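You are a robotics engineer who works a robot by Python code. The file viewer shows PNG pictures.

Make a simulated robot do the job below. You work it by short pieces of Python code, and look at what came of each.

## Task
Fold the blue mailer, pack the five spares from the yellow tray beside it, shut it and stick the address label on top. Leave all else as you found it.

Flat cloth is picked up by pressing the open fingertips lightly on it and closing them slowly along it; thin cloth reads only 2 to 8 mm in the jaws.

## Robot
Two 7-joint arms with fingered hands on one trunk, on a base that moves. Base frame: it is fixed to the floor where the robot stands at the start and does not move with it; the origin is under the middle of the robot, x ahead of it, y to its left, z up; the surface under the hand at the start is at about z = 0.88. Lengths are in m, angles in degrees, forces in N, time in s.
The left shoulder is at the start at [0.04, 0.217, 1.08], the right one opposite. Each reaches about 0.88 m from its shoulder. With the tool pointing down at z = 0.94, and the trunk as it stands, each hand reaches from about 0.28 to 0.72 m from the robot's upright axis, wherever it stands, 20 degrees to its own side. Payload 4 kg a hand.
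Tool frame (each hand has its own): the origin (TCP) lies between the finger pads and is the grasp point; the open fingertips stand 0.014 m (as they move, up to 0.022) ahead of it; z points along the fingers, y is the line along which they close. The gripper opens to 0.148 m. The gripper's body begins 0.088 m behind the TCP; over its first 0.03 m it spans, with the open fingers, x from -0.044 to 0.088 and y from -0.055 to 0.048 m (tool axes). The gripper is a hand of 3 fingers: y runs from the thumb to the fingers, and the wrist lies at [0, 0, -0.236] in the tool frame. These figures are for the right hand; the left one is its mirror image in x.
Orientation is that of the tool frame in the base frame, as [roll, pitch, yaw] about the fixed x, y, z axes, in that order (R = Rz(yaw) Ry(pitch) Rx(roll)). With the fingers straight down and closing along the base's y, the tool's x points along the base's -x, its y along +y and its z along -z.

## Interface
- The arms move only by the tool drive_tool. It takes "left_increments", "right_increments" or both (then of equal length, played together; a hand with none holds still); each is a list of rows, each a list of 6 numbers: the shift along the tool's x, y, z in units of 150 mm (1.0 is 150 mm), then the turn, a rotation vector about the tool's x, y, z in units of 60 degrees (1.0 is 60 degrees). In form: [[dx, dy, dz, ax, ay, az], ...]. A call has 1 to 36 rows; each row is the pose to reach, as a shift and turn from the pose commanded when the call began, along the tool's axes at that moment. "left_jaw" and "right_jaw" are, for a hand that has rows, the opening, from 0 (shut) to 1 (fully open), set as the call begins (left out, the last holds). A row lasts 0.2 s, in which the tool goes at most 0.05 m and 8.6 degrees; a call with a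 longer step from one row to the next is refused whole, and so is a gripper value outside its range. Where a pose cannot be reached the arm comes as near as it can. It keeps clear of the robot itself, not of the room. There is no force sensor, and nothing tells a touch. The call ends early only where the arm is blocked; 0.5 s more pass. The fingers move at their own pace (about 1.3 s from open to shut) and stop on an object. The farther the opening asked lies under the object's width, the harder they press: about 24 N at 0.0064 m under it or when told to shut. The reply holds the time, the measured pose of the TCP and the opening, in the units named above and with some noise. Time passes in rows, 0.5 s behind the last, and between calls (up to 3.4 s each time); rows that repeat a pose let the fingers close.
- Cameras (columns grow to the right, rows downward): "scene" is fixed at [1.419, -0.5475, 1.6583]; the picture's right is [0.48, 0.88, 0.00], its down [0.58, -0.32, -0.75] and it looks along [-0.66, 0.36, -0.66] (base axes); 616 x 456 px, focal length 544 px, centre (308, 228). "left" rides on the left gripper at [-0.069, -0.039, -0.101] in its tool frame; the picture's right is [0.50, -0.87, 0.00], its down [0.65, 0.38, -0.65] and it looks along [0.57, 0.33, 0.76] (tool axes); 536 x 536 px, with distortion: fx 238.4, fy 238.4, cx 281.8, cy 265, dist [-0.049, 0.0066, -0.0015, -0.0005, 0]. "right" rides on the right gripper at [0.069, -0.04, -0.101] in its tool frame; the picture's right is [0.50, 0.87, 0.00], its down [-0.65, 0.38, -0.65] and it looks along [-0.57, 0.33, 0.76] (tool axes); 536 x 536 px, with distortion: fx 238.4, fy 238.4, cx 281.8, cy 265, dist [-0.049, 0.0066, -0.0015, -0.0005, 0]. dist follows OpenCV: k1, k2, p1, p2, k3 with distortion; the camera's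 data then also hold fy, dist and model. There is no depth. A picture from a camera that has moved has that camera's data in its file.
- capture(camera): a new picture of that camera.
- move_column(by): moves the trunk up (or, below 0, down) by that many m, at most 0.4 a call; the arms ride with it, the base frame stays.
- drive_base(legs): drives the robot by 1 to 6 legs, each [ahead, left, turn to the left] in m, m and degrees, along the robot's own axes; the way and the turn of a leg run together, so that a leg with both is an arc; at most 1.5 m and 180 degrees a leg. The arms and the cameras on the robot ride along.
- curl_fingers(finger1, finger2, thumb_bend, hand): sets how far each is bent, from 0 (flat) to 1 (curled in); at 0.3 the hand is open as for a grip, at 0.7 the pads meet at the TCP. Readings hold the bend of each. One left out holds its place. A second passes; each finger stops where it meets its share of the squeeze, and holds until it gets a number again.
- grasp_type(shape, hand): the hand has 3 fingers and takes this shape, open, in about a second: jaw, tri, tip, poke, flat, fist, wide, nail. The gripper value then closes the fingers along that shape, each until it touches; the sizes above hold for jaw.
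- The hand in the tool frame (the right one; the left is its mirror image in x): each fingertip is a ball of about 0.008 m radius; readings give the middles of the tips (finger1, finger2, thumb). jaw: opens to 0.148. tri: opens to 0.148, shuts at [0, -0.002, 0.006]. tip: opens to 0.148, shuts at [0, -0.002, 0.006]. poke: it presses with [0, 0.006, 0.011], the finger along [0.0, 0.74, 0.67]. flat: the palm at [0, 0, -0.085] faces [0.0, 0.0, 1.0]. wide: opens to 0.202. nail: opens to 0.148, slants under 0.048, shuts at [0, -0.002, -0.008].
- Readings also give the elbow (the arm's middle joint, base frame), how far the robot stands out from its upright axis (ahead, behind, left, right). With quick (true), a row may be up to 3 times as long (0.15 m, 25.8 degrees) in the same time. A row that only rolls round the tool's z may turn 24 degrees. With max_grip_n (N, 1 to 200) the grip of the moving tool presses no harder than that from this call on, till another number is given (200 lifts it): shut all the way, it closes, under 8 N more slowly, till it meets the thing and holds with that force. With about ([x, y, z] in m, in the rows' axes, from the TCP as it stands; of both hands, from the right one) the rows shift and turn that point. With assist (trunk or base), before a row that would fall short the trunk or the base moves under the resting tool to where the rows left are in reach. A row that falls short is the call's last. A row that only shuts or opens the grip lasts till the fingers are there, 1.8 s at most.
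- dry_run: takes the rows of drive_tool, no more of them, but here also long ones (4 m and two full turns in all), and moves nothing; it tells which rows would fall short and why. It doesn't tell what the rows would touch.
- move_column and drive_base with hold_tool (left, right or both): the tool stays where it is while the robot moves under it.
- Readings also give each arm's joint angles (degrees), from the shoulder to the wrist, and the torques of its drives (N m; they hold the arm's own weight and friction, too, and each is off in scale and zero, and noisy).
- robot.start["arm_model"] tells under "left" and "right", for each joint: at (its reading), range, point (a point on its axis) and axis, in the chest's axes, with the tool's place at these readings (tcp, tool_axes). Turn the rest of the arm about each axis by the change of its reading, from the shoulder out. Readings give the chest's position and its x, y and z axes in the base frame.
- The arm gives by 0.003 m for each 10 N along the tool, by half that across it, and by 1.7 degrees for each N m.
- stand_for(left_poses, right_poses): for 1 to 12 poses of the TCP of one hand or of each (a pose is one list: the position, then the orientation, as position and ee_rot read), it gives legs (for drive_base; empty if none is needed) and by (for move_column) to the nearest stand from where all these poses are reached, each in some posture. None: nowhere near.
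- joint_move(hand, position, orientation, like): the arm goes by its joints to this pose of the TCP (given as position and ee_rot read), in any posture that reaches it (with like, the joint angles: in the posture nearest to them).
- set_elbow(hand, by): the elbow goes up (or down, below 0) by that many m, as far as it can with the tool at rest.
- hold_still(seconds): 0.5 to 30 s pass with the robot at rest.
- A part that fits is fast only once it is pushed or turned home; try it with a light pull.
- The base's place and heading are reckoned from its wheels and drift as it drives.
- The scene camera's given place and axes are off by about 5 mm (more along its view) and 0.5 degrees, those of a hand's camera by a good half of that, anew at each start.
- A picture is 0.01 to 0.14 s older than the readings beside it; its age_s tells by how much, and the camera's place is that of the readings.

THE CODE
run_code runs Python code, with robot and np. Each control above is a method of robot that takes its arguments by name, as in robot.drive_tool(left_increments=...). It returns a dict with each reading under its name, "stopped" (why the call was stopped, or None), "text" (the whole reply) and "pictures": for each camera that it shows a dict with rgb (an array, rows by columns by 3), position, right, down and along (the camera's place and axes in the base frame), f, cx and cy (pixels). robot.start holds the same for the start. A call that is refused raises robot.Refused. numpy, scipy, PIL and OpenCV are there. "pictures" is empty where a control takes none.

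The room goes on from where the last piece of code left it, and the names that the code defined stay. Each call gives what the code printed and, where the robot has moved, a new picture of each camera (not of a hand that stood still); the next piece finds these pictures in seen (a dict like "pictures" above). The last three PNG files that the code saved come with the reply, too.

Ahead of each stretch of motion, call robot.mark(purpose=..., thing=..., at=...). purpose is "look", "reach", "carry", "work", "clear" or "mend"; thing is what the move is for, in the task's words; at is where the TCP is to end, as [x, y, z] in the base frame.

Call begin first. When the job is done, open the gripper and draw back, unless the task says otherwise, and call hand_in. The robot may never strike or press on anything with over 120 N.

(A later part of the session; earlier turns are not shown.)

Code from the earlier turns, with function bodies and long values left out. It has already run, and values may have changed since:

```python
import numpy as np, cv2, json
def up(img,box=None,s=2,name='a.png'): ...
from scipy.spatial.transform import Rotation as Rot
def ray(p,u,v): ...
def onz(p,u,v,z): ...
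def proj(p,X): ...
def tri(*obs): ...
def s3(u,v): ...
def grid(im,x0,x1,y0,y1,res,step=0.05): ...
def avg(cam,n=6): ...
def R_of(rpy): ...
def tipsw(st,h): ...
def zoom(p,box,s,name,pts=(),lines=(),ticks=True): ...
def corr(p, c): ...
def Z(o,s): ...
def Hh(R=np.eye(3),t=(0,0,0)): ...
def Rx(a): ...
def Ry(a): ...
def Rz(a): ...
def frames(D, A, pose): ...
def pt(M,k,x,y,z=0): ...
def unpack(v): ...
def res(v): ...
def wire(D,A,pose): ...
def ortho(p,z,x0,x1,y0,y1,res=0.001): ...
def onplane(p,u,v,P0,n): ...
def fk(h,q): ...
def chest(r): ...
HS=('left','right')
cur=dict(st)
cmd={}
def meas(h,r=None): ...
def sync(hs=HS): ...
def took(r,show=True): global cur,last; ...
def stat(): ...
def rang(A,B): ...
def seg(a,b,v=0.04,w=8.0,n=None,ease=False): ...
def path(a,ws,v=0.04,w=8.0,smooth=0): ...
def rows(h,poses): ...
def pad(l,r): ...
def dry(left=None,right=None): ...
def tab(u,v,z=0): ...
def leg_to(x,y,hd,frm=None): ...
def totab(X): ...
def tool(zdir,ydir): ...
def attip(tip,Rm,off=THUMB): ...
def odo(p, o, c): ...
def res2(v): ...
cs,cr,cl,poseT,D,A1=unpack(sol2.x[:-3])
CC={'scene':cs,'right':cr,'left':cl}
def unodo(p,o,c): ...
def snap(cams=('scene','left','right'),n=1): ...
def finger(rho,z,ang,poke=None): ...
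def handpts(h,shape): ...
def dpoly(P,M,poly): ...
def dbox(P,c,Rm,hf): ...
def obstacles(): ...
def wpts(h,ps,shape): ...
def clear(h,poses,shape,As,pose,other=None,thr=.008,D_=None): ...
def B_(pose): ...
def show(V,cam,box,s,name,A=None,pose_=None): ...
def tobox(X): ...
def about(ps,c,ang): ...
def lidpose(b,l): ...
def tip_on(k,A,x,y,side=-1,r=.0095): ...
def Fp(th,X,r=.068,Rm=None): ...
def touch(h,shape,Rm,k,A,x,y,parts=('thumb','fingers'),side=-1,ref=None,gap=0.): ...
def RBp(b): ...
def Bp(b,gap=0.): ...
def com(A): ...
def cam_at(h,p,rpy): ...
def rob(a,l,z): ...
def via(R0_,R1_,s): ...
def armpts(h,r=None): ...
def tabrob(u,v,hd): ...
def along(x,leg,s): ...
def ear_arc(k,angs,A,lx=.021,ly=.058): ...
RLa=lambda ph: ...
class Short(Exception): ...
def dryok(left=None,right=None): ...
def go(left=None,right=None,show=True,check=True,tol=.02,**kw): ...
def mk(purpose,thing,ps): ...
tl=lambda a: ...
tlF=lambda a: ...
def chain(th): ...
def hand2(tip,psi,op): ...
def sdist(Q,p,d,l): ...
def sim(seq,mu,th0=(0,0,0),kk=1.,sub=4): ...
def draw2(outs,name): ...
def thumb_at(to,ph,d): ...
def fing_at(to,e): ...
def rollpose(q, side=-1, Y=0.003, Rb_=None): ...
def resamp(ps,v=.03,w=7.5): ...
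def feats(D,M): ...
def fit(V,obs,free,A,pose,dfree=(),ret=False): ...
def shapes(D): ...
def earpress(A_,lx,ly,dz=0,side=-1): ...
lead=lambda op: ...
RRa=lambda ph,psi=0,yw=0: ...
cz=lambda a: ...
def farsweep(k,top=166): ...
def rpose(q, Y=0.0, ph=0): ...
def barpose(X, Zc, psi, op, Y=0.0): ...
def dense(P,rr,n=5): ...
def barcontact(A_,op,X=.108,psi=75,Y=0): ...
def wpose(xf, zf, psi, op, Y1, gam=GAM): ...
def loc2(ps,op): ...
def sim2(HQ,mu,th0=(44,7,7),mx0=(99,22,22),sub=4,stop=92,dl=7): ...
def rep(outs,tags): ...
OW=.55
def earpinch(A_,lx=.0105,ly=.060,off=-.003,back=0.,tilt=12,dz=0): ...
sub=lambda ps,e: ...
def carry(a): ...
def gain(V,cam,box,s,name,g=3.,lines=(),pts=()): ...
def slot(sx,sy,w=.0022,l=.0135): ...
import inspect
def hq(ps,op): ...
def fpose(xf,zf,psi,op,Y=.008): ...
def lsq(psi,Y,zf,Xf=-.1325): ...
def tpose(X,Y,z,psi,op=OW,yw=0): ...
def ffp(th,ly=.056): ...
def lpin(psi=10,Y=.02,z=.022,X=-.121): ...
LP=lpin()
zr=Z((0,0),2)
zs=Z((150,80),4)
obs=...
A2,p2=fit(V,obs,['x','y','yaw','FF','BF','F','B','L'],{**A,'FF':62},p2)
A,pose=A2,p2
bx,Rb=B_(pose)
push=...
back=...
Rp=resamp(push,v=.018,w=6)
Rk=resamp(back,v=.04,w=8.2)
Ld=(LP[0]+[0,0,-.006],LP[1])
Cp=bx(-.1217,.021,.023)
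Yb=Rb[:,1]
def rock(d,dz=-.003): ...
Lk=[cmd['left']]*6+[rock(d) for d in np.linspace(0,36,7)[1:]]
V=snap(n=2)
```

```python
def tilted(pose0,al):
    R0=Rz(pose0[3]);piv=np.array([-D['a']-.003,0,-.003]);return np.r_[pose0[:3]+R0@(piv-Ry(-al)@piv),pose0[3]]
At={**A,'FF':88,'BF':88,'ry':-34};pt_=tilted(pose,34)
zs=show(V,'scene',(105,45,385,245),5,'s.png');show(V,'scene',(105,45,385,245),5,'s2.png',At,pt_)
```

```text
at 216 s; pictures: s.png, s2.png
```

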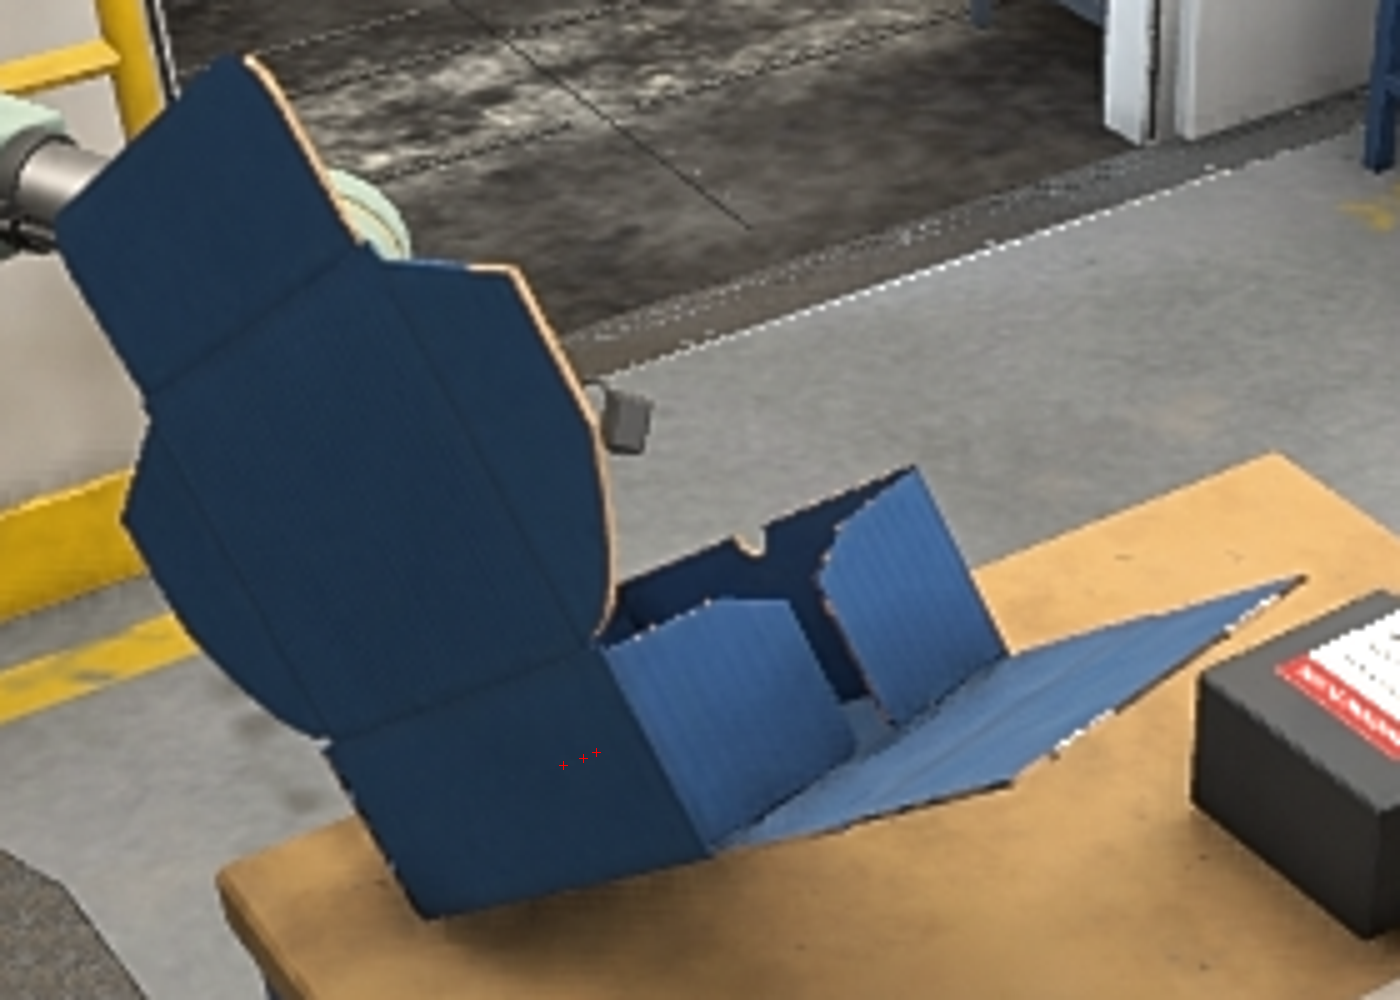

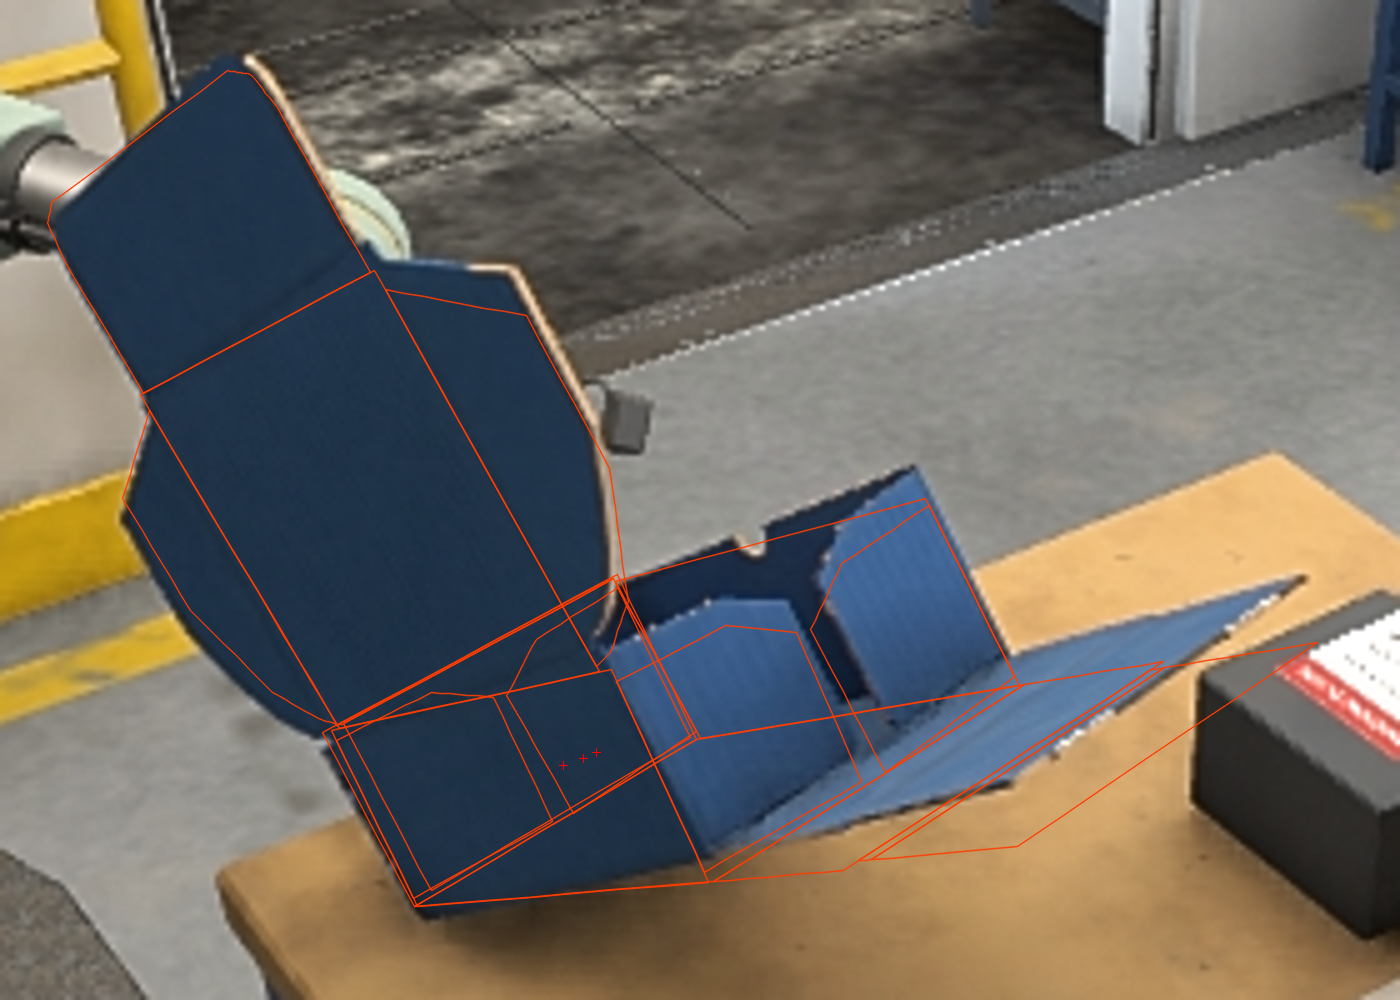

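```python
obs={'scene':{'base0o':zs(428,917),'base1o':zs(712,853),'B3o':zs(603,652),'B2o':zs(328,745),'FF4m':zs(912,472),'FF3m':zs(835,527),'FF2m':zs(820,572),'FF1m':zs(890,720),'BF3m':zs(715,602),'BF2m':zs(787,601),'BF1m':zs(855,748),'iF3':zs(1305,578),'iF2':zs(1012,783),'base2':zs(1008,655),'dF4m':zs(515,268),'dF3m':zs(597,428),'dN4o':zs(124,518)},
'right':{'base0o':zr(338,203)}}
A3,p3=fit(V,obs,['x','y','z','yaw','ry','FF','BF','F','B','L','oF'],At,pt_)
show(V,'scene',(105,45,385,245),5,'s2.png',A3,p3)
Ft=feats(D,frames(D,A3,p3));print(Ft['base0o'],Ft['base3o'],tobox(Ft['base0o']),tobox(Ft['base3o']),tobox(Ft['iF2']),tobox(Ft['iF3']))
```

```text
fit {'x': (0.615, 0.0025), 'y': (-0.2562, 0.0012), 'z': (0.9555, 0.0014), 'yaw': (19.5, 0.3), 'ry': (-37.5, 0.3), 'FF': (80.0, 1.9), 'BF': (88.8, 2.4), 'F': (90.2, 1.2), 'B': (93.0, 1.1), 'L': (-2.2, 1.8), 'oF': (-1.1, 0.6)} rms 0.94 table [0.162  0.1564 0.9555]
[ 0.5511 -0.3637  0.8779] [ 0.4977 -0.2128  0.8779] [-0.1204 -0.0821 -0.0047] [-0.1253  0.0779 -0.0047] [ 0.2098 -0.065   0.2487] [0.2052 0.0812 0.2487]
at 216 s; pictures: s2.png
```

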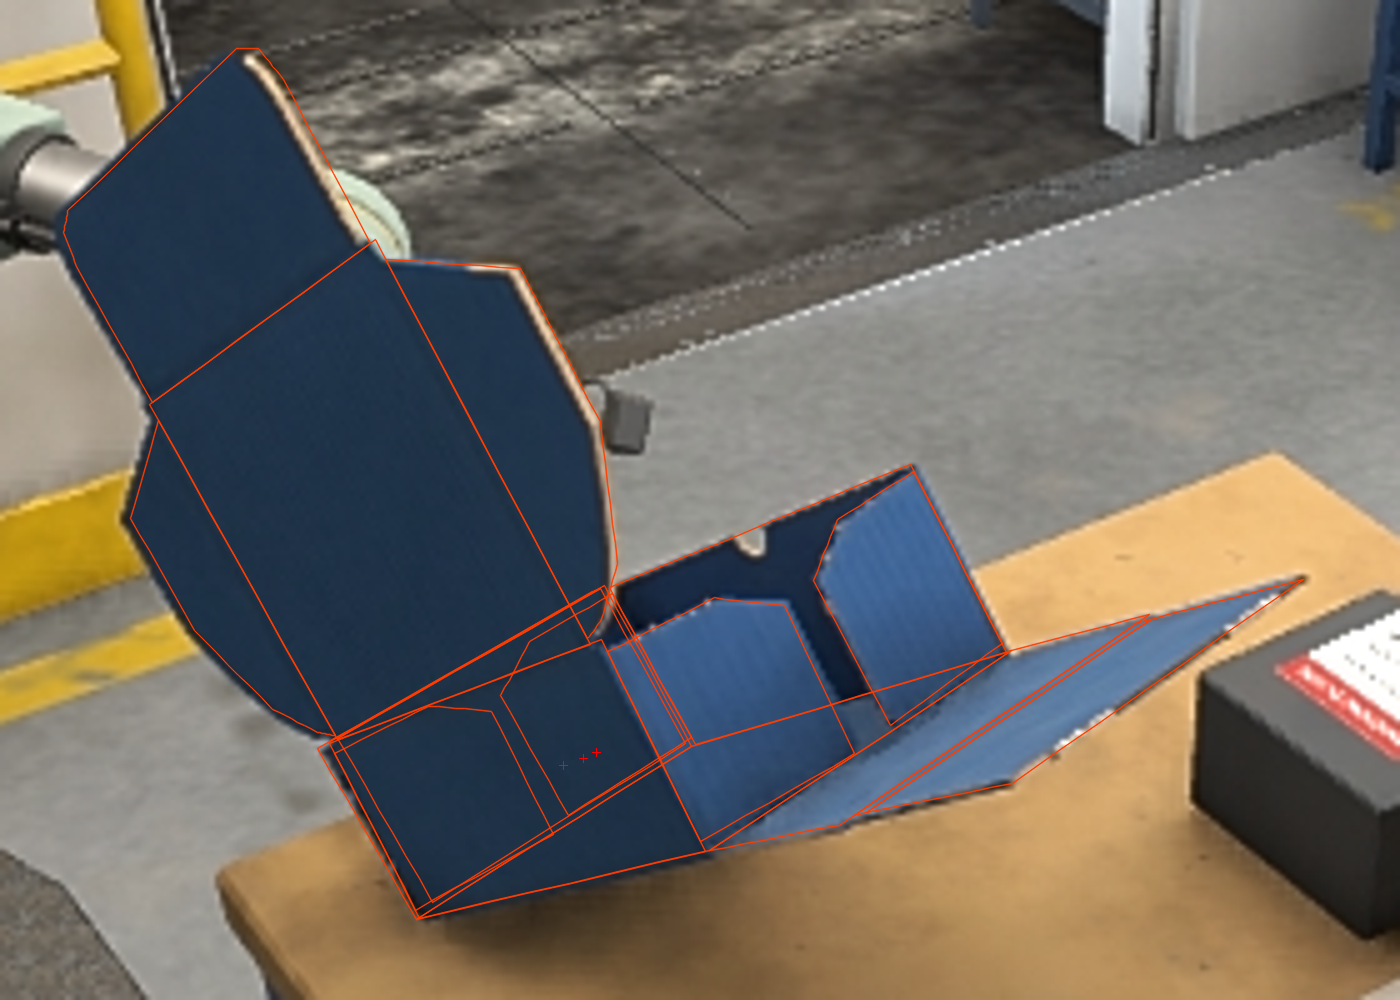

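```python
Mid=(Ft['base0o']+Ft['base3o'])/2;yaw=19.2
pose=np.r_[(Mid+Rz(yaw)@[D['a']-.002,0,0])[:2],.8826,yaw];bx,Rb=B_(pose);A.update(FF=80,BF=89,F=90,B=92,L=-3);print(pose,tobox(Cp),[tobox(t).round(3) for t in tipsw(cur,'left')])
def hqa(ps,op,al):
    c,s=np.cos(np.radians(al)),np.sin(np.radians(al));pv=np.array([2*D['a']+.003,-.003])
    f=lambda Q:pv+np.stack([(Q-pv)[:,0]*c-(Q-pv)[:,1]*s,(Q-pv)[:,0]*s+(Q-pv)[:,1]*c],1)
    dens=lambda Q:np.concatenate([np.linspace(Q[i],Q[i+1],3)[:-1] for i in range(len(Q)-1)]+[Q[-1:]])
    a,b=hq(ps,op);return f(dens(a)),f(dens(b))
fs=[(-.146,.036,58,a) for a in(26,22,18,14,10,5,0)]+[(-.128,.05,59,0),(-.106,.06,60,0),(-.08,.067,60,0),(-.055,.069,61,0),(-.035,.068,62,0),(-.022,.066,62,0),(-.016,.064,60,0),(-.0135,.062,56,0),(-.0128,.061,47,0),(-.0128,.06,38,0),(-.0128,.058,29,0),(-.0128,.054,21,0),(-.0128,.048,14,0)]
HQ=[hqa(fpose(*q[:3],OW),OW,q[3]) for q in fs]
outs=[sim2(HQ,mu,th0=(0,0,0),mx0=(0,0,0),stop=90,sub=3) for mu in(.4,1.)]
rep(outs,fs);draw2(outs,'sim.png')
```

```text
[ 0.6391 -0.2483  0.8826 19.2   ] [-0.1198  0.0231  0.023 ] [array([-0.136,  0.027,  0.015]), array([-0.137,  0.017,  0.016]), array([-0.121,  0.024,  0.028])]
0 | (-0.146, 0.036, 58, 26) | [0. 0. 0.]  | [0. 0. 0.] 
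1 | (-0.146, 0.036, 58, 22) | [0. 0. 0.]  | [0. 0. 0.] 
2 | (-0.146, 0.036, 58, 18) | [7. 1. 0.] T2:75/0.3N | [7. 1. 1.] T2:75/0.3N
3 | (-0.146, 0.036, 58, 14) | [14.  5.  4.] T2:77/0.5N | [14.  5.  4.] T2:77/0.5N
4 | (-0.146, 0.036, 58, 10) | [19.  8.  7.] T2:83/0.6N | [20.  8.  7.] T2:83/0.6N
5 | (-0.146, 0.036, 58, 5) | [29. 10.  9.] T2:41/1.0N | [29. 10.  9.] T2:41/0.9N
6 | (-0.146, 0.036, 58, 0) | [39. 11.  9.] T2:54/1.0N | [39. 11.  9.] T2:54/0.9N
7 | (-0.128, 0.05, 59, 0) | [46. 14. 12.] T2:54/1.1N | [45. 15. 12.] T2:54/1.0N
8 | (-0.106, 0.06, 60, 0) | [52. 18. 15.] T2:52/1.7N | [50. 21. 18.] T2:53/1.9N
9 | (-0.08, 0.067, 60, 0) | [60. 23. 19.] T2:50/2.1N | [56. 28. 23.] T2:53/2.2N
10 | (-0.055, 0.069, 61, 0) | [67. 29. 22.] T2:49/2.3N | [63. 33. 25.] T2:53/2.2N
11 | (-0.035, 0.068, 62, 0) | [73. 32. 24.] T2:49/2.3N | [71. 32. 27.] F0:76/3.7N T2:51/1.9N
12 | (-0.022, 0.066, 62, 0) | [81. 29. 23.] F0:69/2.4N T2:45/1.4N | [81. 29. 23.] F0:69/3.8N T2:46/1.6N
13 | (-0.016, 0.064, 60, 0) | [86. 28. 22.] F0:65/2.5N T2:42/1.4N | [86. 28. 23.] F0:65/4.0N T2:43/1.7N
14 | (-0.0135, 0.062, 56, 0) | [89. 32. 23.] F0:62/1.1N T2:40/3.0N | [88. 32. 24.] F0:62/3.6N T2:41/3.5N
15 | (-0.0128, 0.061, 47, 0) | [90. 39. 29.] T2:40/3.0N | [89. 39. 30.] F0:61/1.6N T2:40/3.3N
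16 | (-0.0128, 0.06, 38, 0) | [91. 47. 35.] T2:40/3.0N | [90. 47. 35.] T2:41/3.0N
17 | (-0.0128, 0.058, 29, 0) | [91. 55. 42.] T2:43/3.1N | [92. 55. 41.] T2:41/2.9N
18 | (-0.0128, 0.054, 21, 0) | [90. 62. 49.] F0:54/0.1N T2:48/3.1N | [93. 63. 47.] T2:44/2.8N
19 | (-0.0128, 0.048, 14, 0) | [89. 67. 56.] F0:48/1.3N T2:55/2.9N | [92. 70. 54.] T2:51/2.7N
at 216 s; pictures: sim.png
```

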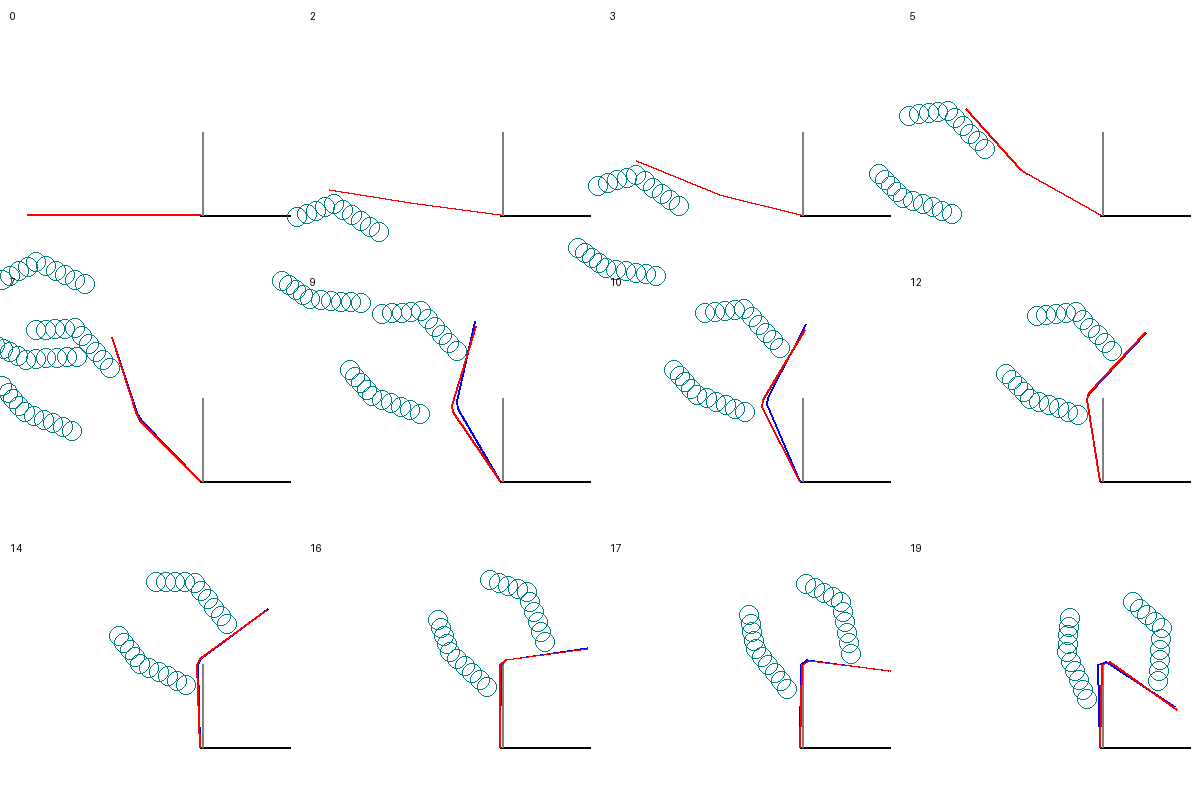

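```python
P0=fpose(-.146,.036,58,OW,Y=.003)
Rr=resamp([cmd['right'],P0],v=.034)
Lr=[rock(d,dz) for d,dz in[(35,-.003),(31,-.003),(25,-.003),(18,-.003),(11,-.003),(4,-.004),(-2,-.005),(-8,-.006),(-13,-.006)]]
print(len(Rr),dryok(Lr,Rr)[0])
mk('work','blue mailer: lay the far wall on the right thumb and set the box down',P0)
go(left=Lr,right=Rr)
for h in HS: print(h,np.array([tobox(t) for t in tipsw(cur,h)]).round(4))
V=snap(n=2);A.update(oF=39,sF=11,iF=9,FF=88)
show(V,'right',(0,0,536,536),2,'r.png',A,pose);zs=show(V,'scene',(130,80,410,360),4,'s.png',A,pose)
```

```text
3 True
left [ 0.5201 -0.263   0.9084] [177.4, -2.3, -82.1] err mm [0.3 0.6 3.5] deg [0.2 0.1 0.2] gap 0.0119 bend [0.72, 0.7, 0.67] 
   q [115.0, 20.9, -114.5, 101.8, -94.1, 89.0, -44.8] tau [15.01, 0.14, 3.31, -2.52, -0.29, 0.25, 0.01] elb [0.3014, -0.4019, 1.2239]
right [ 0.8807 -0.157   0.9427] [-121.9, -0.1, 109.1] err mm [-4.6  2.4  0.3] deg [ 0.1  0.1 -0. ] gap 0.081 bend [0.48, 0.48, 0.48] 
   q [97.9, 55.3, -108.1, 66.3, -55.5, 103.7, -130.7] tau [12.55, -1.5, 7.21, -0.89, 0.87, 0.87, -0.04] elb [1.1254, -0.3683, 1.1082]
t 218.6 chest [0.674, -0.7049, 1.0852]
left [[-0.1252  0.0267  0.0234]
 [-0.1257  0.0166  0.0252]
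 [-0.1075  0.0233  0.0206]]
right [[ 0.2652  0.0488  0.0367]
 [ 0.2654 -0.0357  0.0362]
 [ 0.2273  0.0069  0.0989]]
at 219 s; pictures: scene, right, left, r.png, s.png
```

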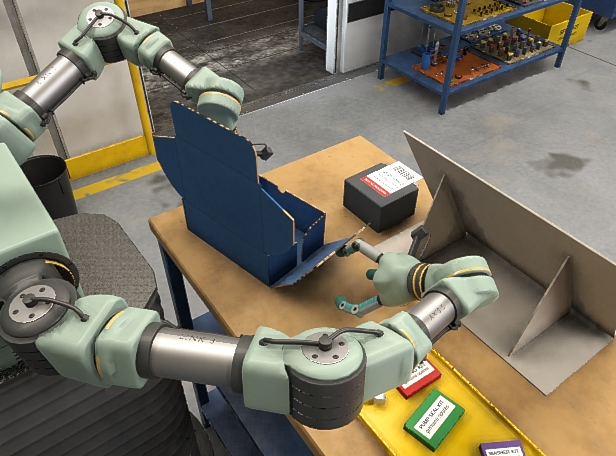

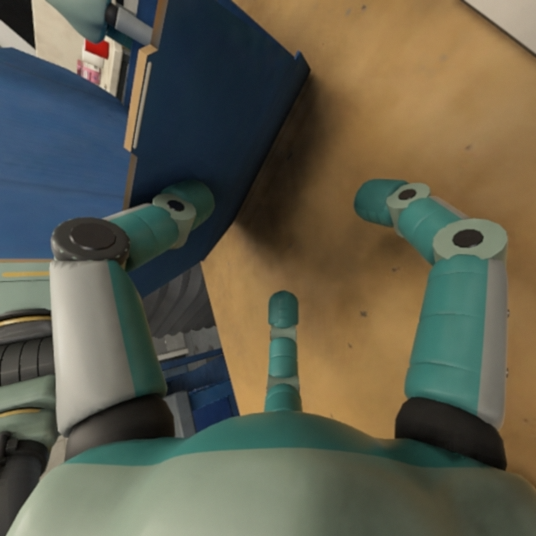

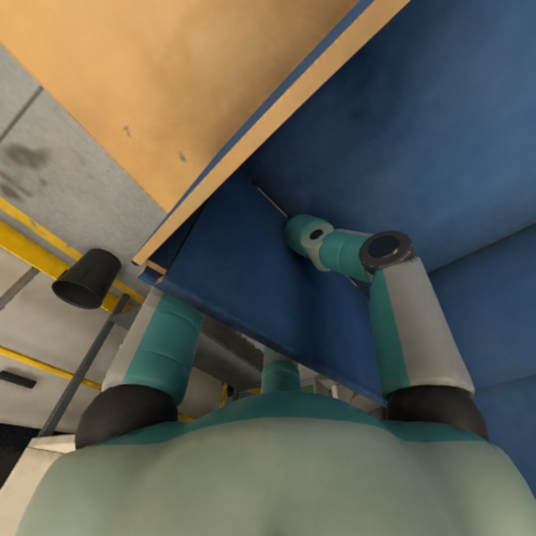

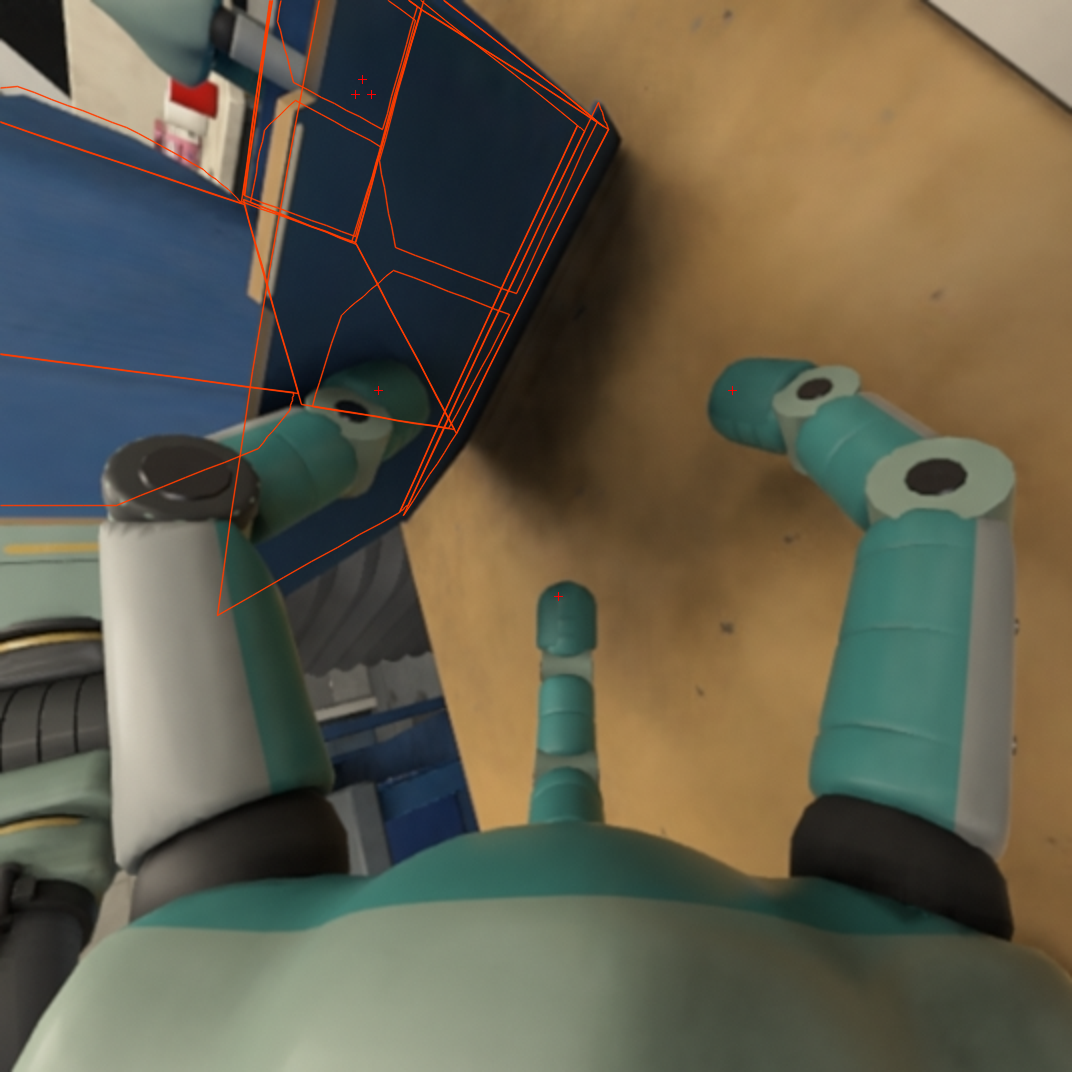

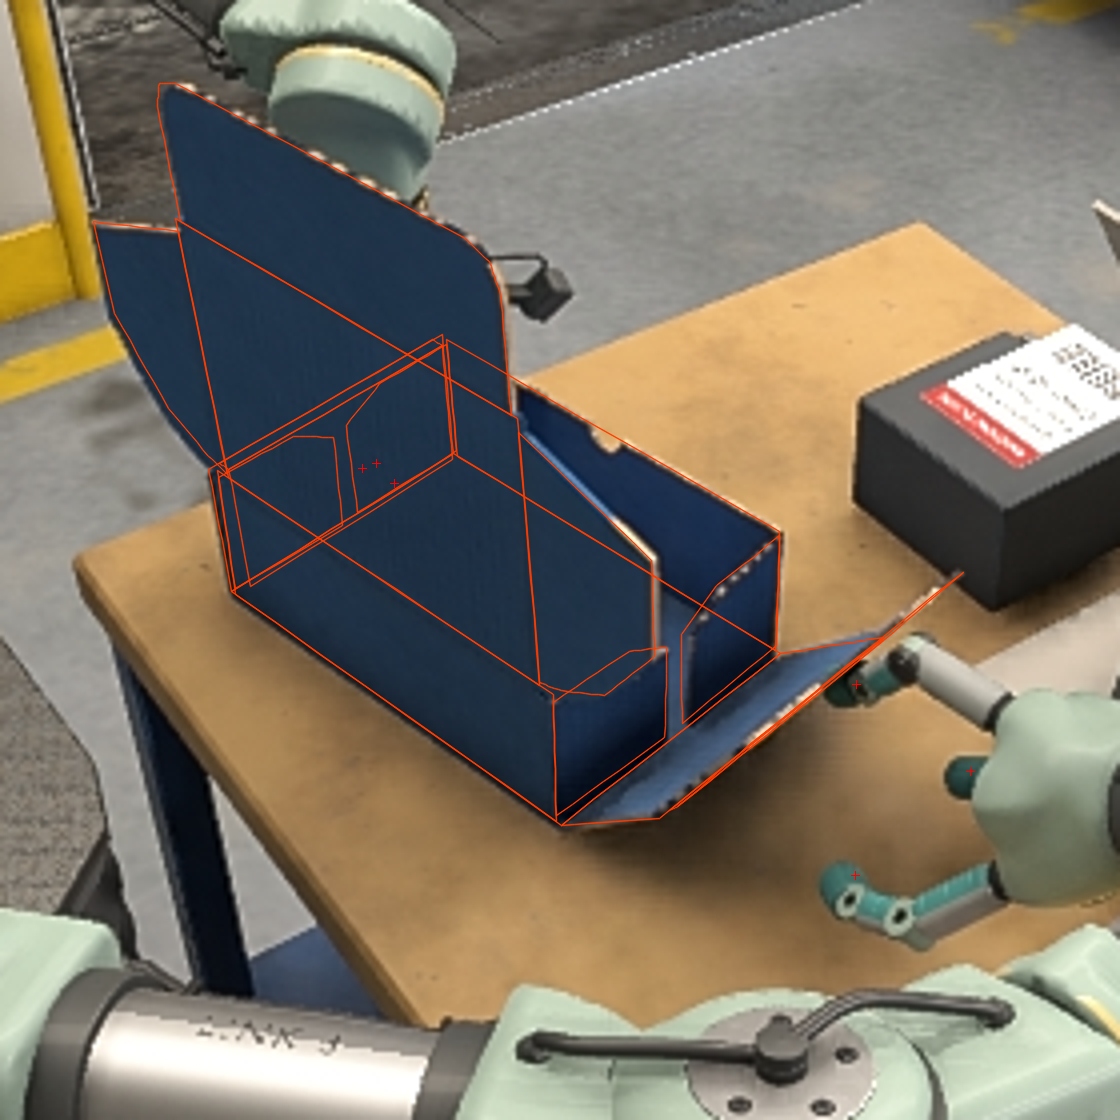

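```python
print(CC)
r=robot.capture(camera='right');print({k:v for k,v in r.items() if k in('right_position','left_position','time_s','chest position','right_ee_rot')}, r['pictures']['right']['position'])
ps=meas('right');print('cam from cur',ps[0]+ps[1]@[.069,-.04,-.101],'cmd',cmd['right'][0]+cmd['right'][1]@[.069,-.04,-.101],V['right']['position'])
gain(V,'right',(110,20,190,170),8,'r.png',g=1.5)
```

```text
{'scene': array([-0.003 ,  0.0054, -0.0004, -0.0095,  0.0028, -0.006 ]), 'right': array([ 0.0008,  0.0018,  0.0024,  0.0008, -0.    , -0.0023]), 'left': array([ 0.0004,  0.0037, -0.0013,  0.0044,  0.002 ,  0.0023])}
{} [ 0.9215 -0.0736  1.0279]
cam from cur [ 0.9192 -0.0708  1.0302] cmd [ 0.9235 -0.073   1.0299] [ 0.9228 -0.0754  1.0257]
at 219 s; pictures: r.png
```

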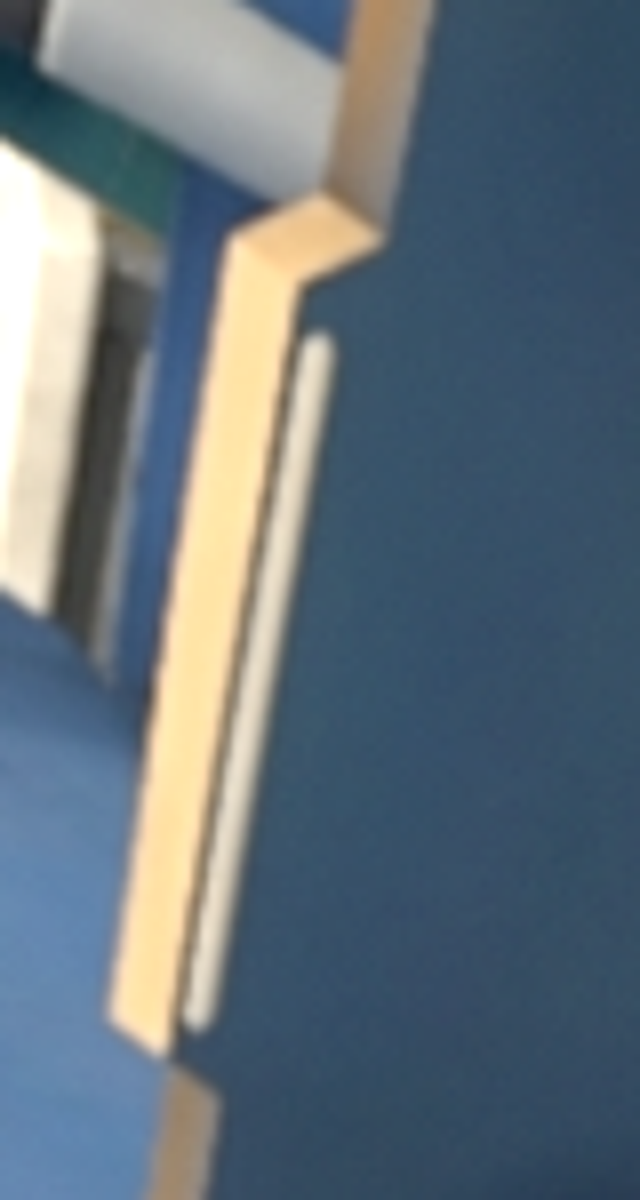

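```python
OX=.0015
fp=lambda x,z,p,op=OW,Y=.001:fpose(x-OX,z,p,op,Y)
k1=[cmd['right']]+[fp(*q) for q in[(-.128,.05,59),(-.106,.06,60),(-.08,.067,60),(-.055,.069,61)]]+[(*fp(*q),.014) for q in[(-.035,.068,61),(-.022,.066,61),(-.016,.064,59),(-.0135,.062,55)]]
R1=resamp(k1,v=.022,w=6);print(len(R1))
mk('work','blue mailer: roll the far wall up over the ears',R1[-1])
go(right=R1)
for h in HS: print(h,np.array([tobox(t) for t in tipsw(cur,h)]).round(4))
V=snap(n=2);A.update(oF=89,sF=32,iF=24,FF=90,BF=90)
show(V,'right',(0,0,536,536),2,'r.png',A,pose);zs=show(V,'scene',(130,80,410,360),4,'s.png',A,pose)
```

```text
8
left [ 0.5195 -0.2639  0.9086] [177.2, -2.4, -82.2] err mm [-0.3 -0.3  3.7] deg [0.  0.2 0.3] gap 0.0118 bend [0.72, 0.7, 0.67] 
   q [115.1, 20.9, -114.6, 101.8, -94.2, 89.2, -45.0] tau [15.38, -0.52, 4.12, -1.9, 0.17, -0.3, -0.07] elb [0.3014, -0.4019, 1.2239]
right [ 0.7587 -0.2044  0.9707] [-124.9, -0.1, 109.1] err mm [-2.4  0.4  2.7] deg [ 0.1  0.1 -0. ] gap 0.081 bend [0.48, 0.48, 0.48] 
   q [100.9, 53.4, -102.9, 91.2, -52.1, 77.8, -100.1] tau [11.56, -3.79, 7.18, 0.91, 0.8, -0.28, 0.0] elb [1.1179, -0.3633, 1.1223]
t 220.7 chest [0.6738, -0.7053, 1.0853]
left [[-0.1261  0.026   0.0236]
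 [-0.1265  0.016   0.0254]
 [-0.1084  0.0226  0.0208]]
right [[ 0.1369  0.0441  0.0642]
 [ 0.1361 -0.0399  0.0635]
 [ 0.0959  0.0024  0.1246]]
at 221 s; pictures: scene, right, r.png, s.png
```

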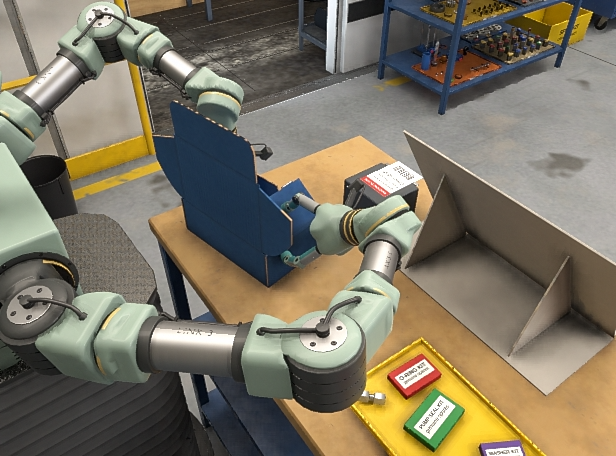

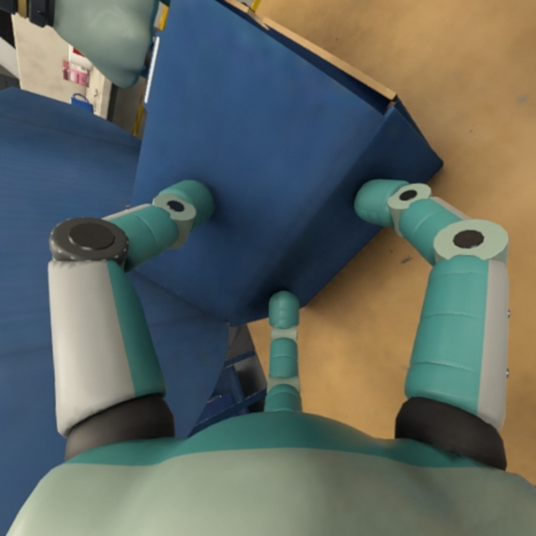

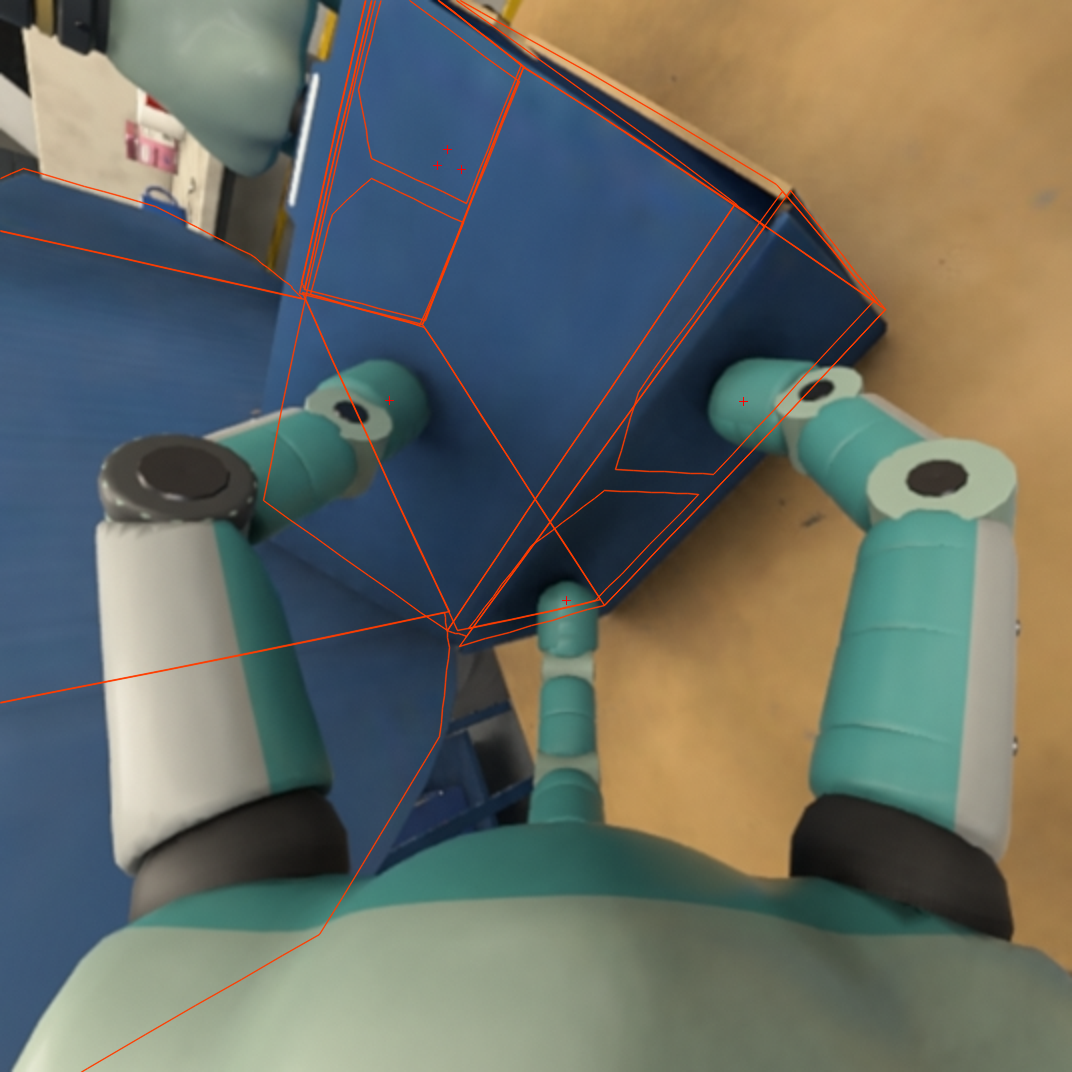

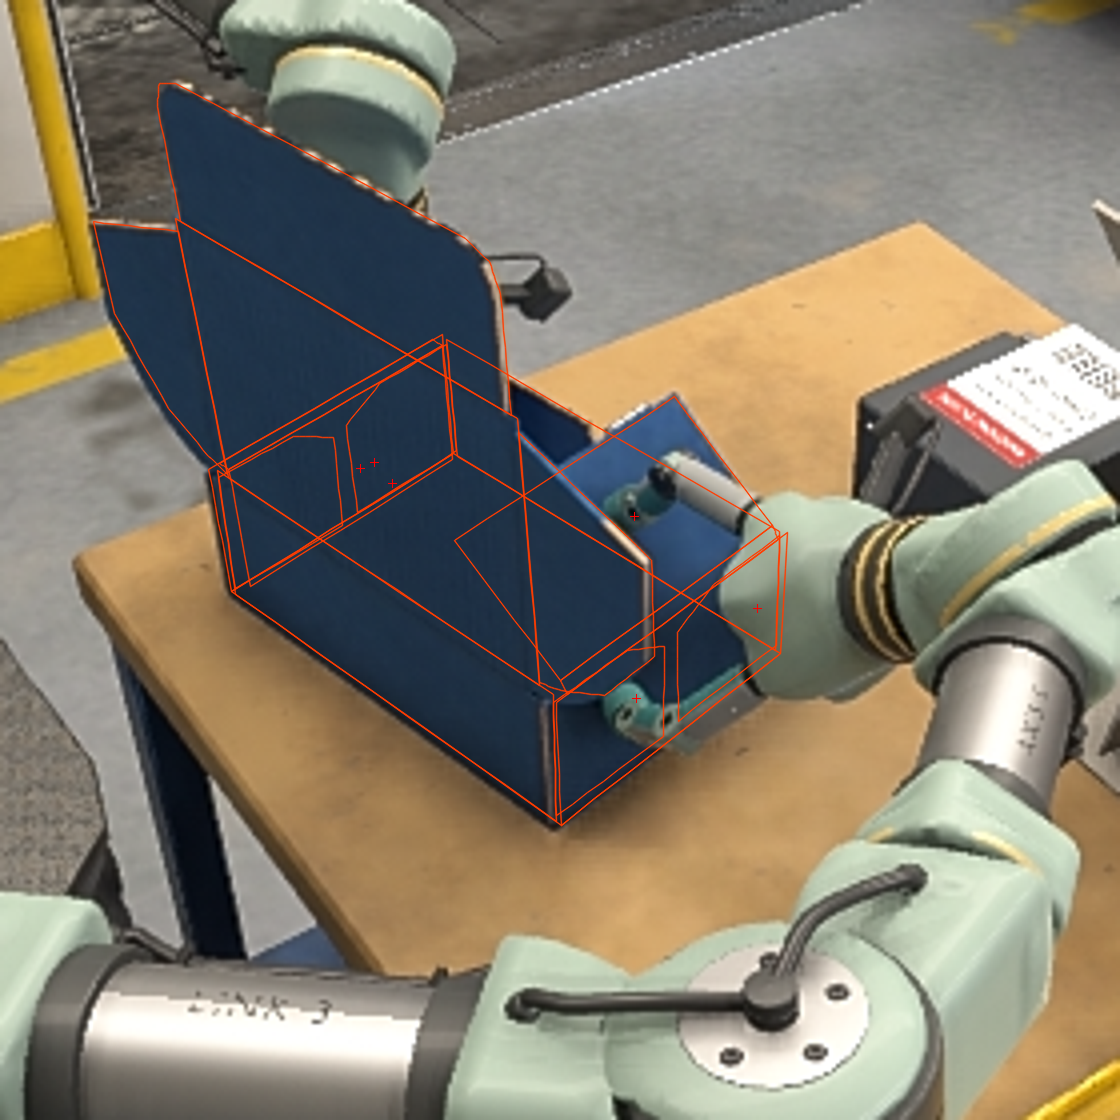

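```python
k2=[cmd['right']]+[fp(*q) for q in[(-.0128,.061,47),(-.0128,.06,38),(-.0128,.058,29),(-.0128,.054,21),(-.0128,.047,13)]]
R2=resamp(k2,v=.02,w=7);print(len(R2))
PF=fp(-.0095,.019,0,.08)
mk('work','blue mailer: roll the far inner wall down and press it out against the ears',PF)
go(right=R2,show=False);print(np.array([tobox(t) for t in tipsw(cur,'right')]).round(4),cur['right_elbow'])
Va=snap(('right',),n=2)
R3=seg(cmd['right'],PF,n=3)+[PF]*2
go(right=R3,right_jaw=0)
for h in HS: print(h,np.array([tobox(t) for t in tipsw(cur,h)]).round(4))
V=snap(n=3);A.update(oF=90,sF=90,iF=90)
gain(Va,'right',(0,0,536,536),2,'ra.png',g=1.3);gain(V,'right',(0,0,536,536),2,'r.png',g=2.);zs=show(V,'scene',(130,80,410,360),4,'s.png',A,pose)
```

```text
6
[[ 0.1329  0.0424  0.0496]
 [ 0.1334 -0.0419  0.0495]
 [ 0.0613  0.0007  0.0676]] [1.0289, -0.3405, 1.237]
left [ 0.5191 -0.264   0.9086] [177.3, -2.4, -82.2] err mm [-0.7 -0.4  3.7] deg [0.1 0.2 0.3] gap 0.0119 bend [0.72, 0.7, 0.67] 
   q [115.2, 20.7, -114.5, 101.7, -94.1, 89.2, -45.0] tau [15.56, 0.86, 4.11, -1.93, -0.1, -0.04, 0.07] elb [0.3007, -0.4034, 1.2239]
right [ 0.7533 -0.2056  0.9093] [-179.8, 0.1, 109.2] err mm [-6.  -0.2  1.7] deg [ 0.2 -0.1  0. ] gap 0.0663 bend [0.57, 0.58, 0.47] 
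   q [122.3, 28.3, -126.7, 103.2, -86.9, 78.2, -62.4] tau [12.21, -0.76, 5.46, -1.63, 0.02, 0.07, -0.06] elb [0.9854, -0.3274, 1.2471]
t 224.1 chest [0.6724, -0.7069, 1.0852]
left [[-0.1265  0.0255  0.0244]
 [-0.127   0.016   0.0254]
 [-0.1088  0.0227  0.0208]]
right [[ 0.1373  0.0297  0.0208]
 [ 0.1373 -0.0239  0.0211]
 [ 0.0705  0.0029  0.0213]]
at 225 s; pictures: scene, right, ra.png, r.png, s.png
```

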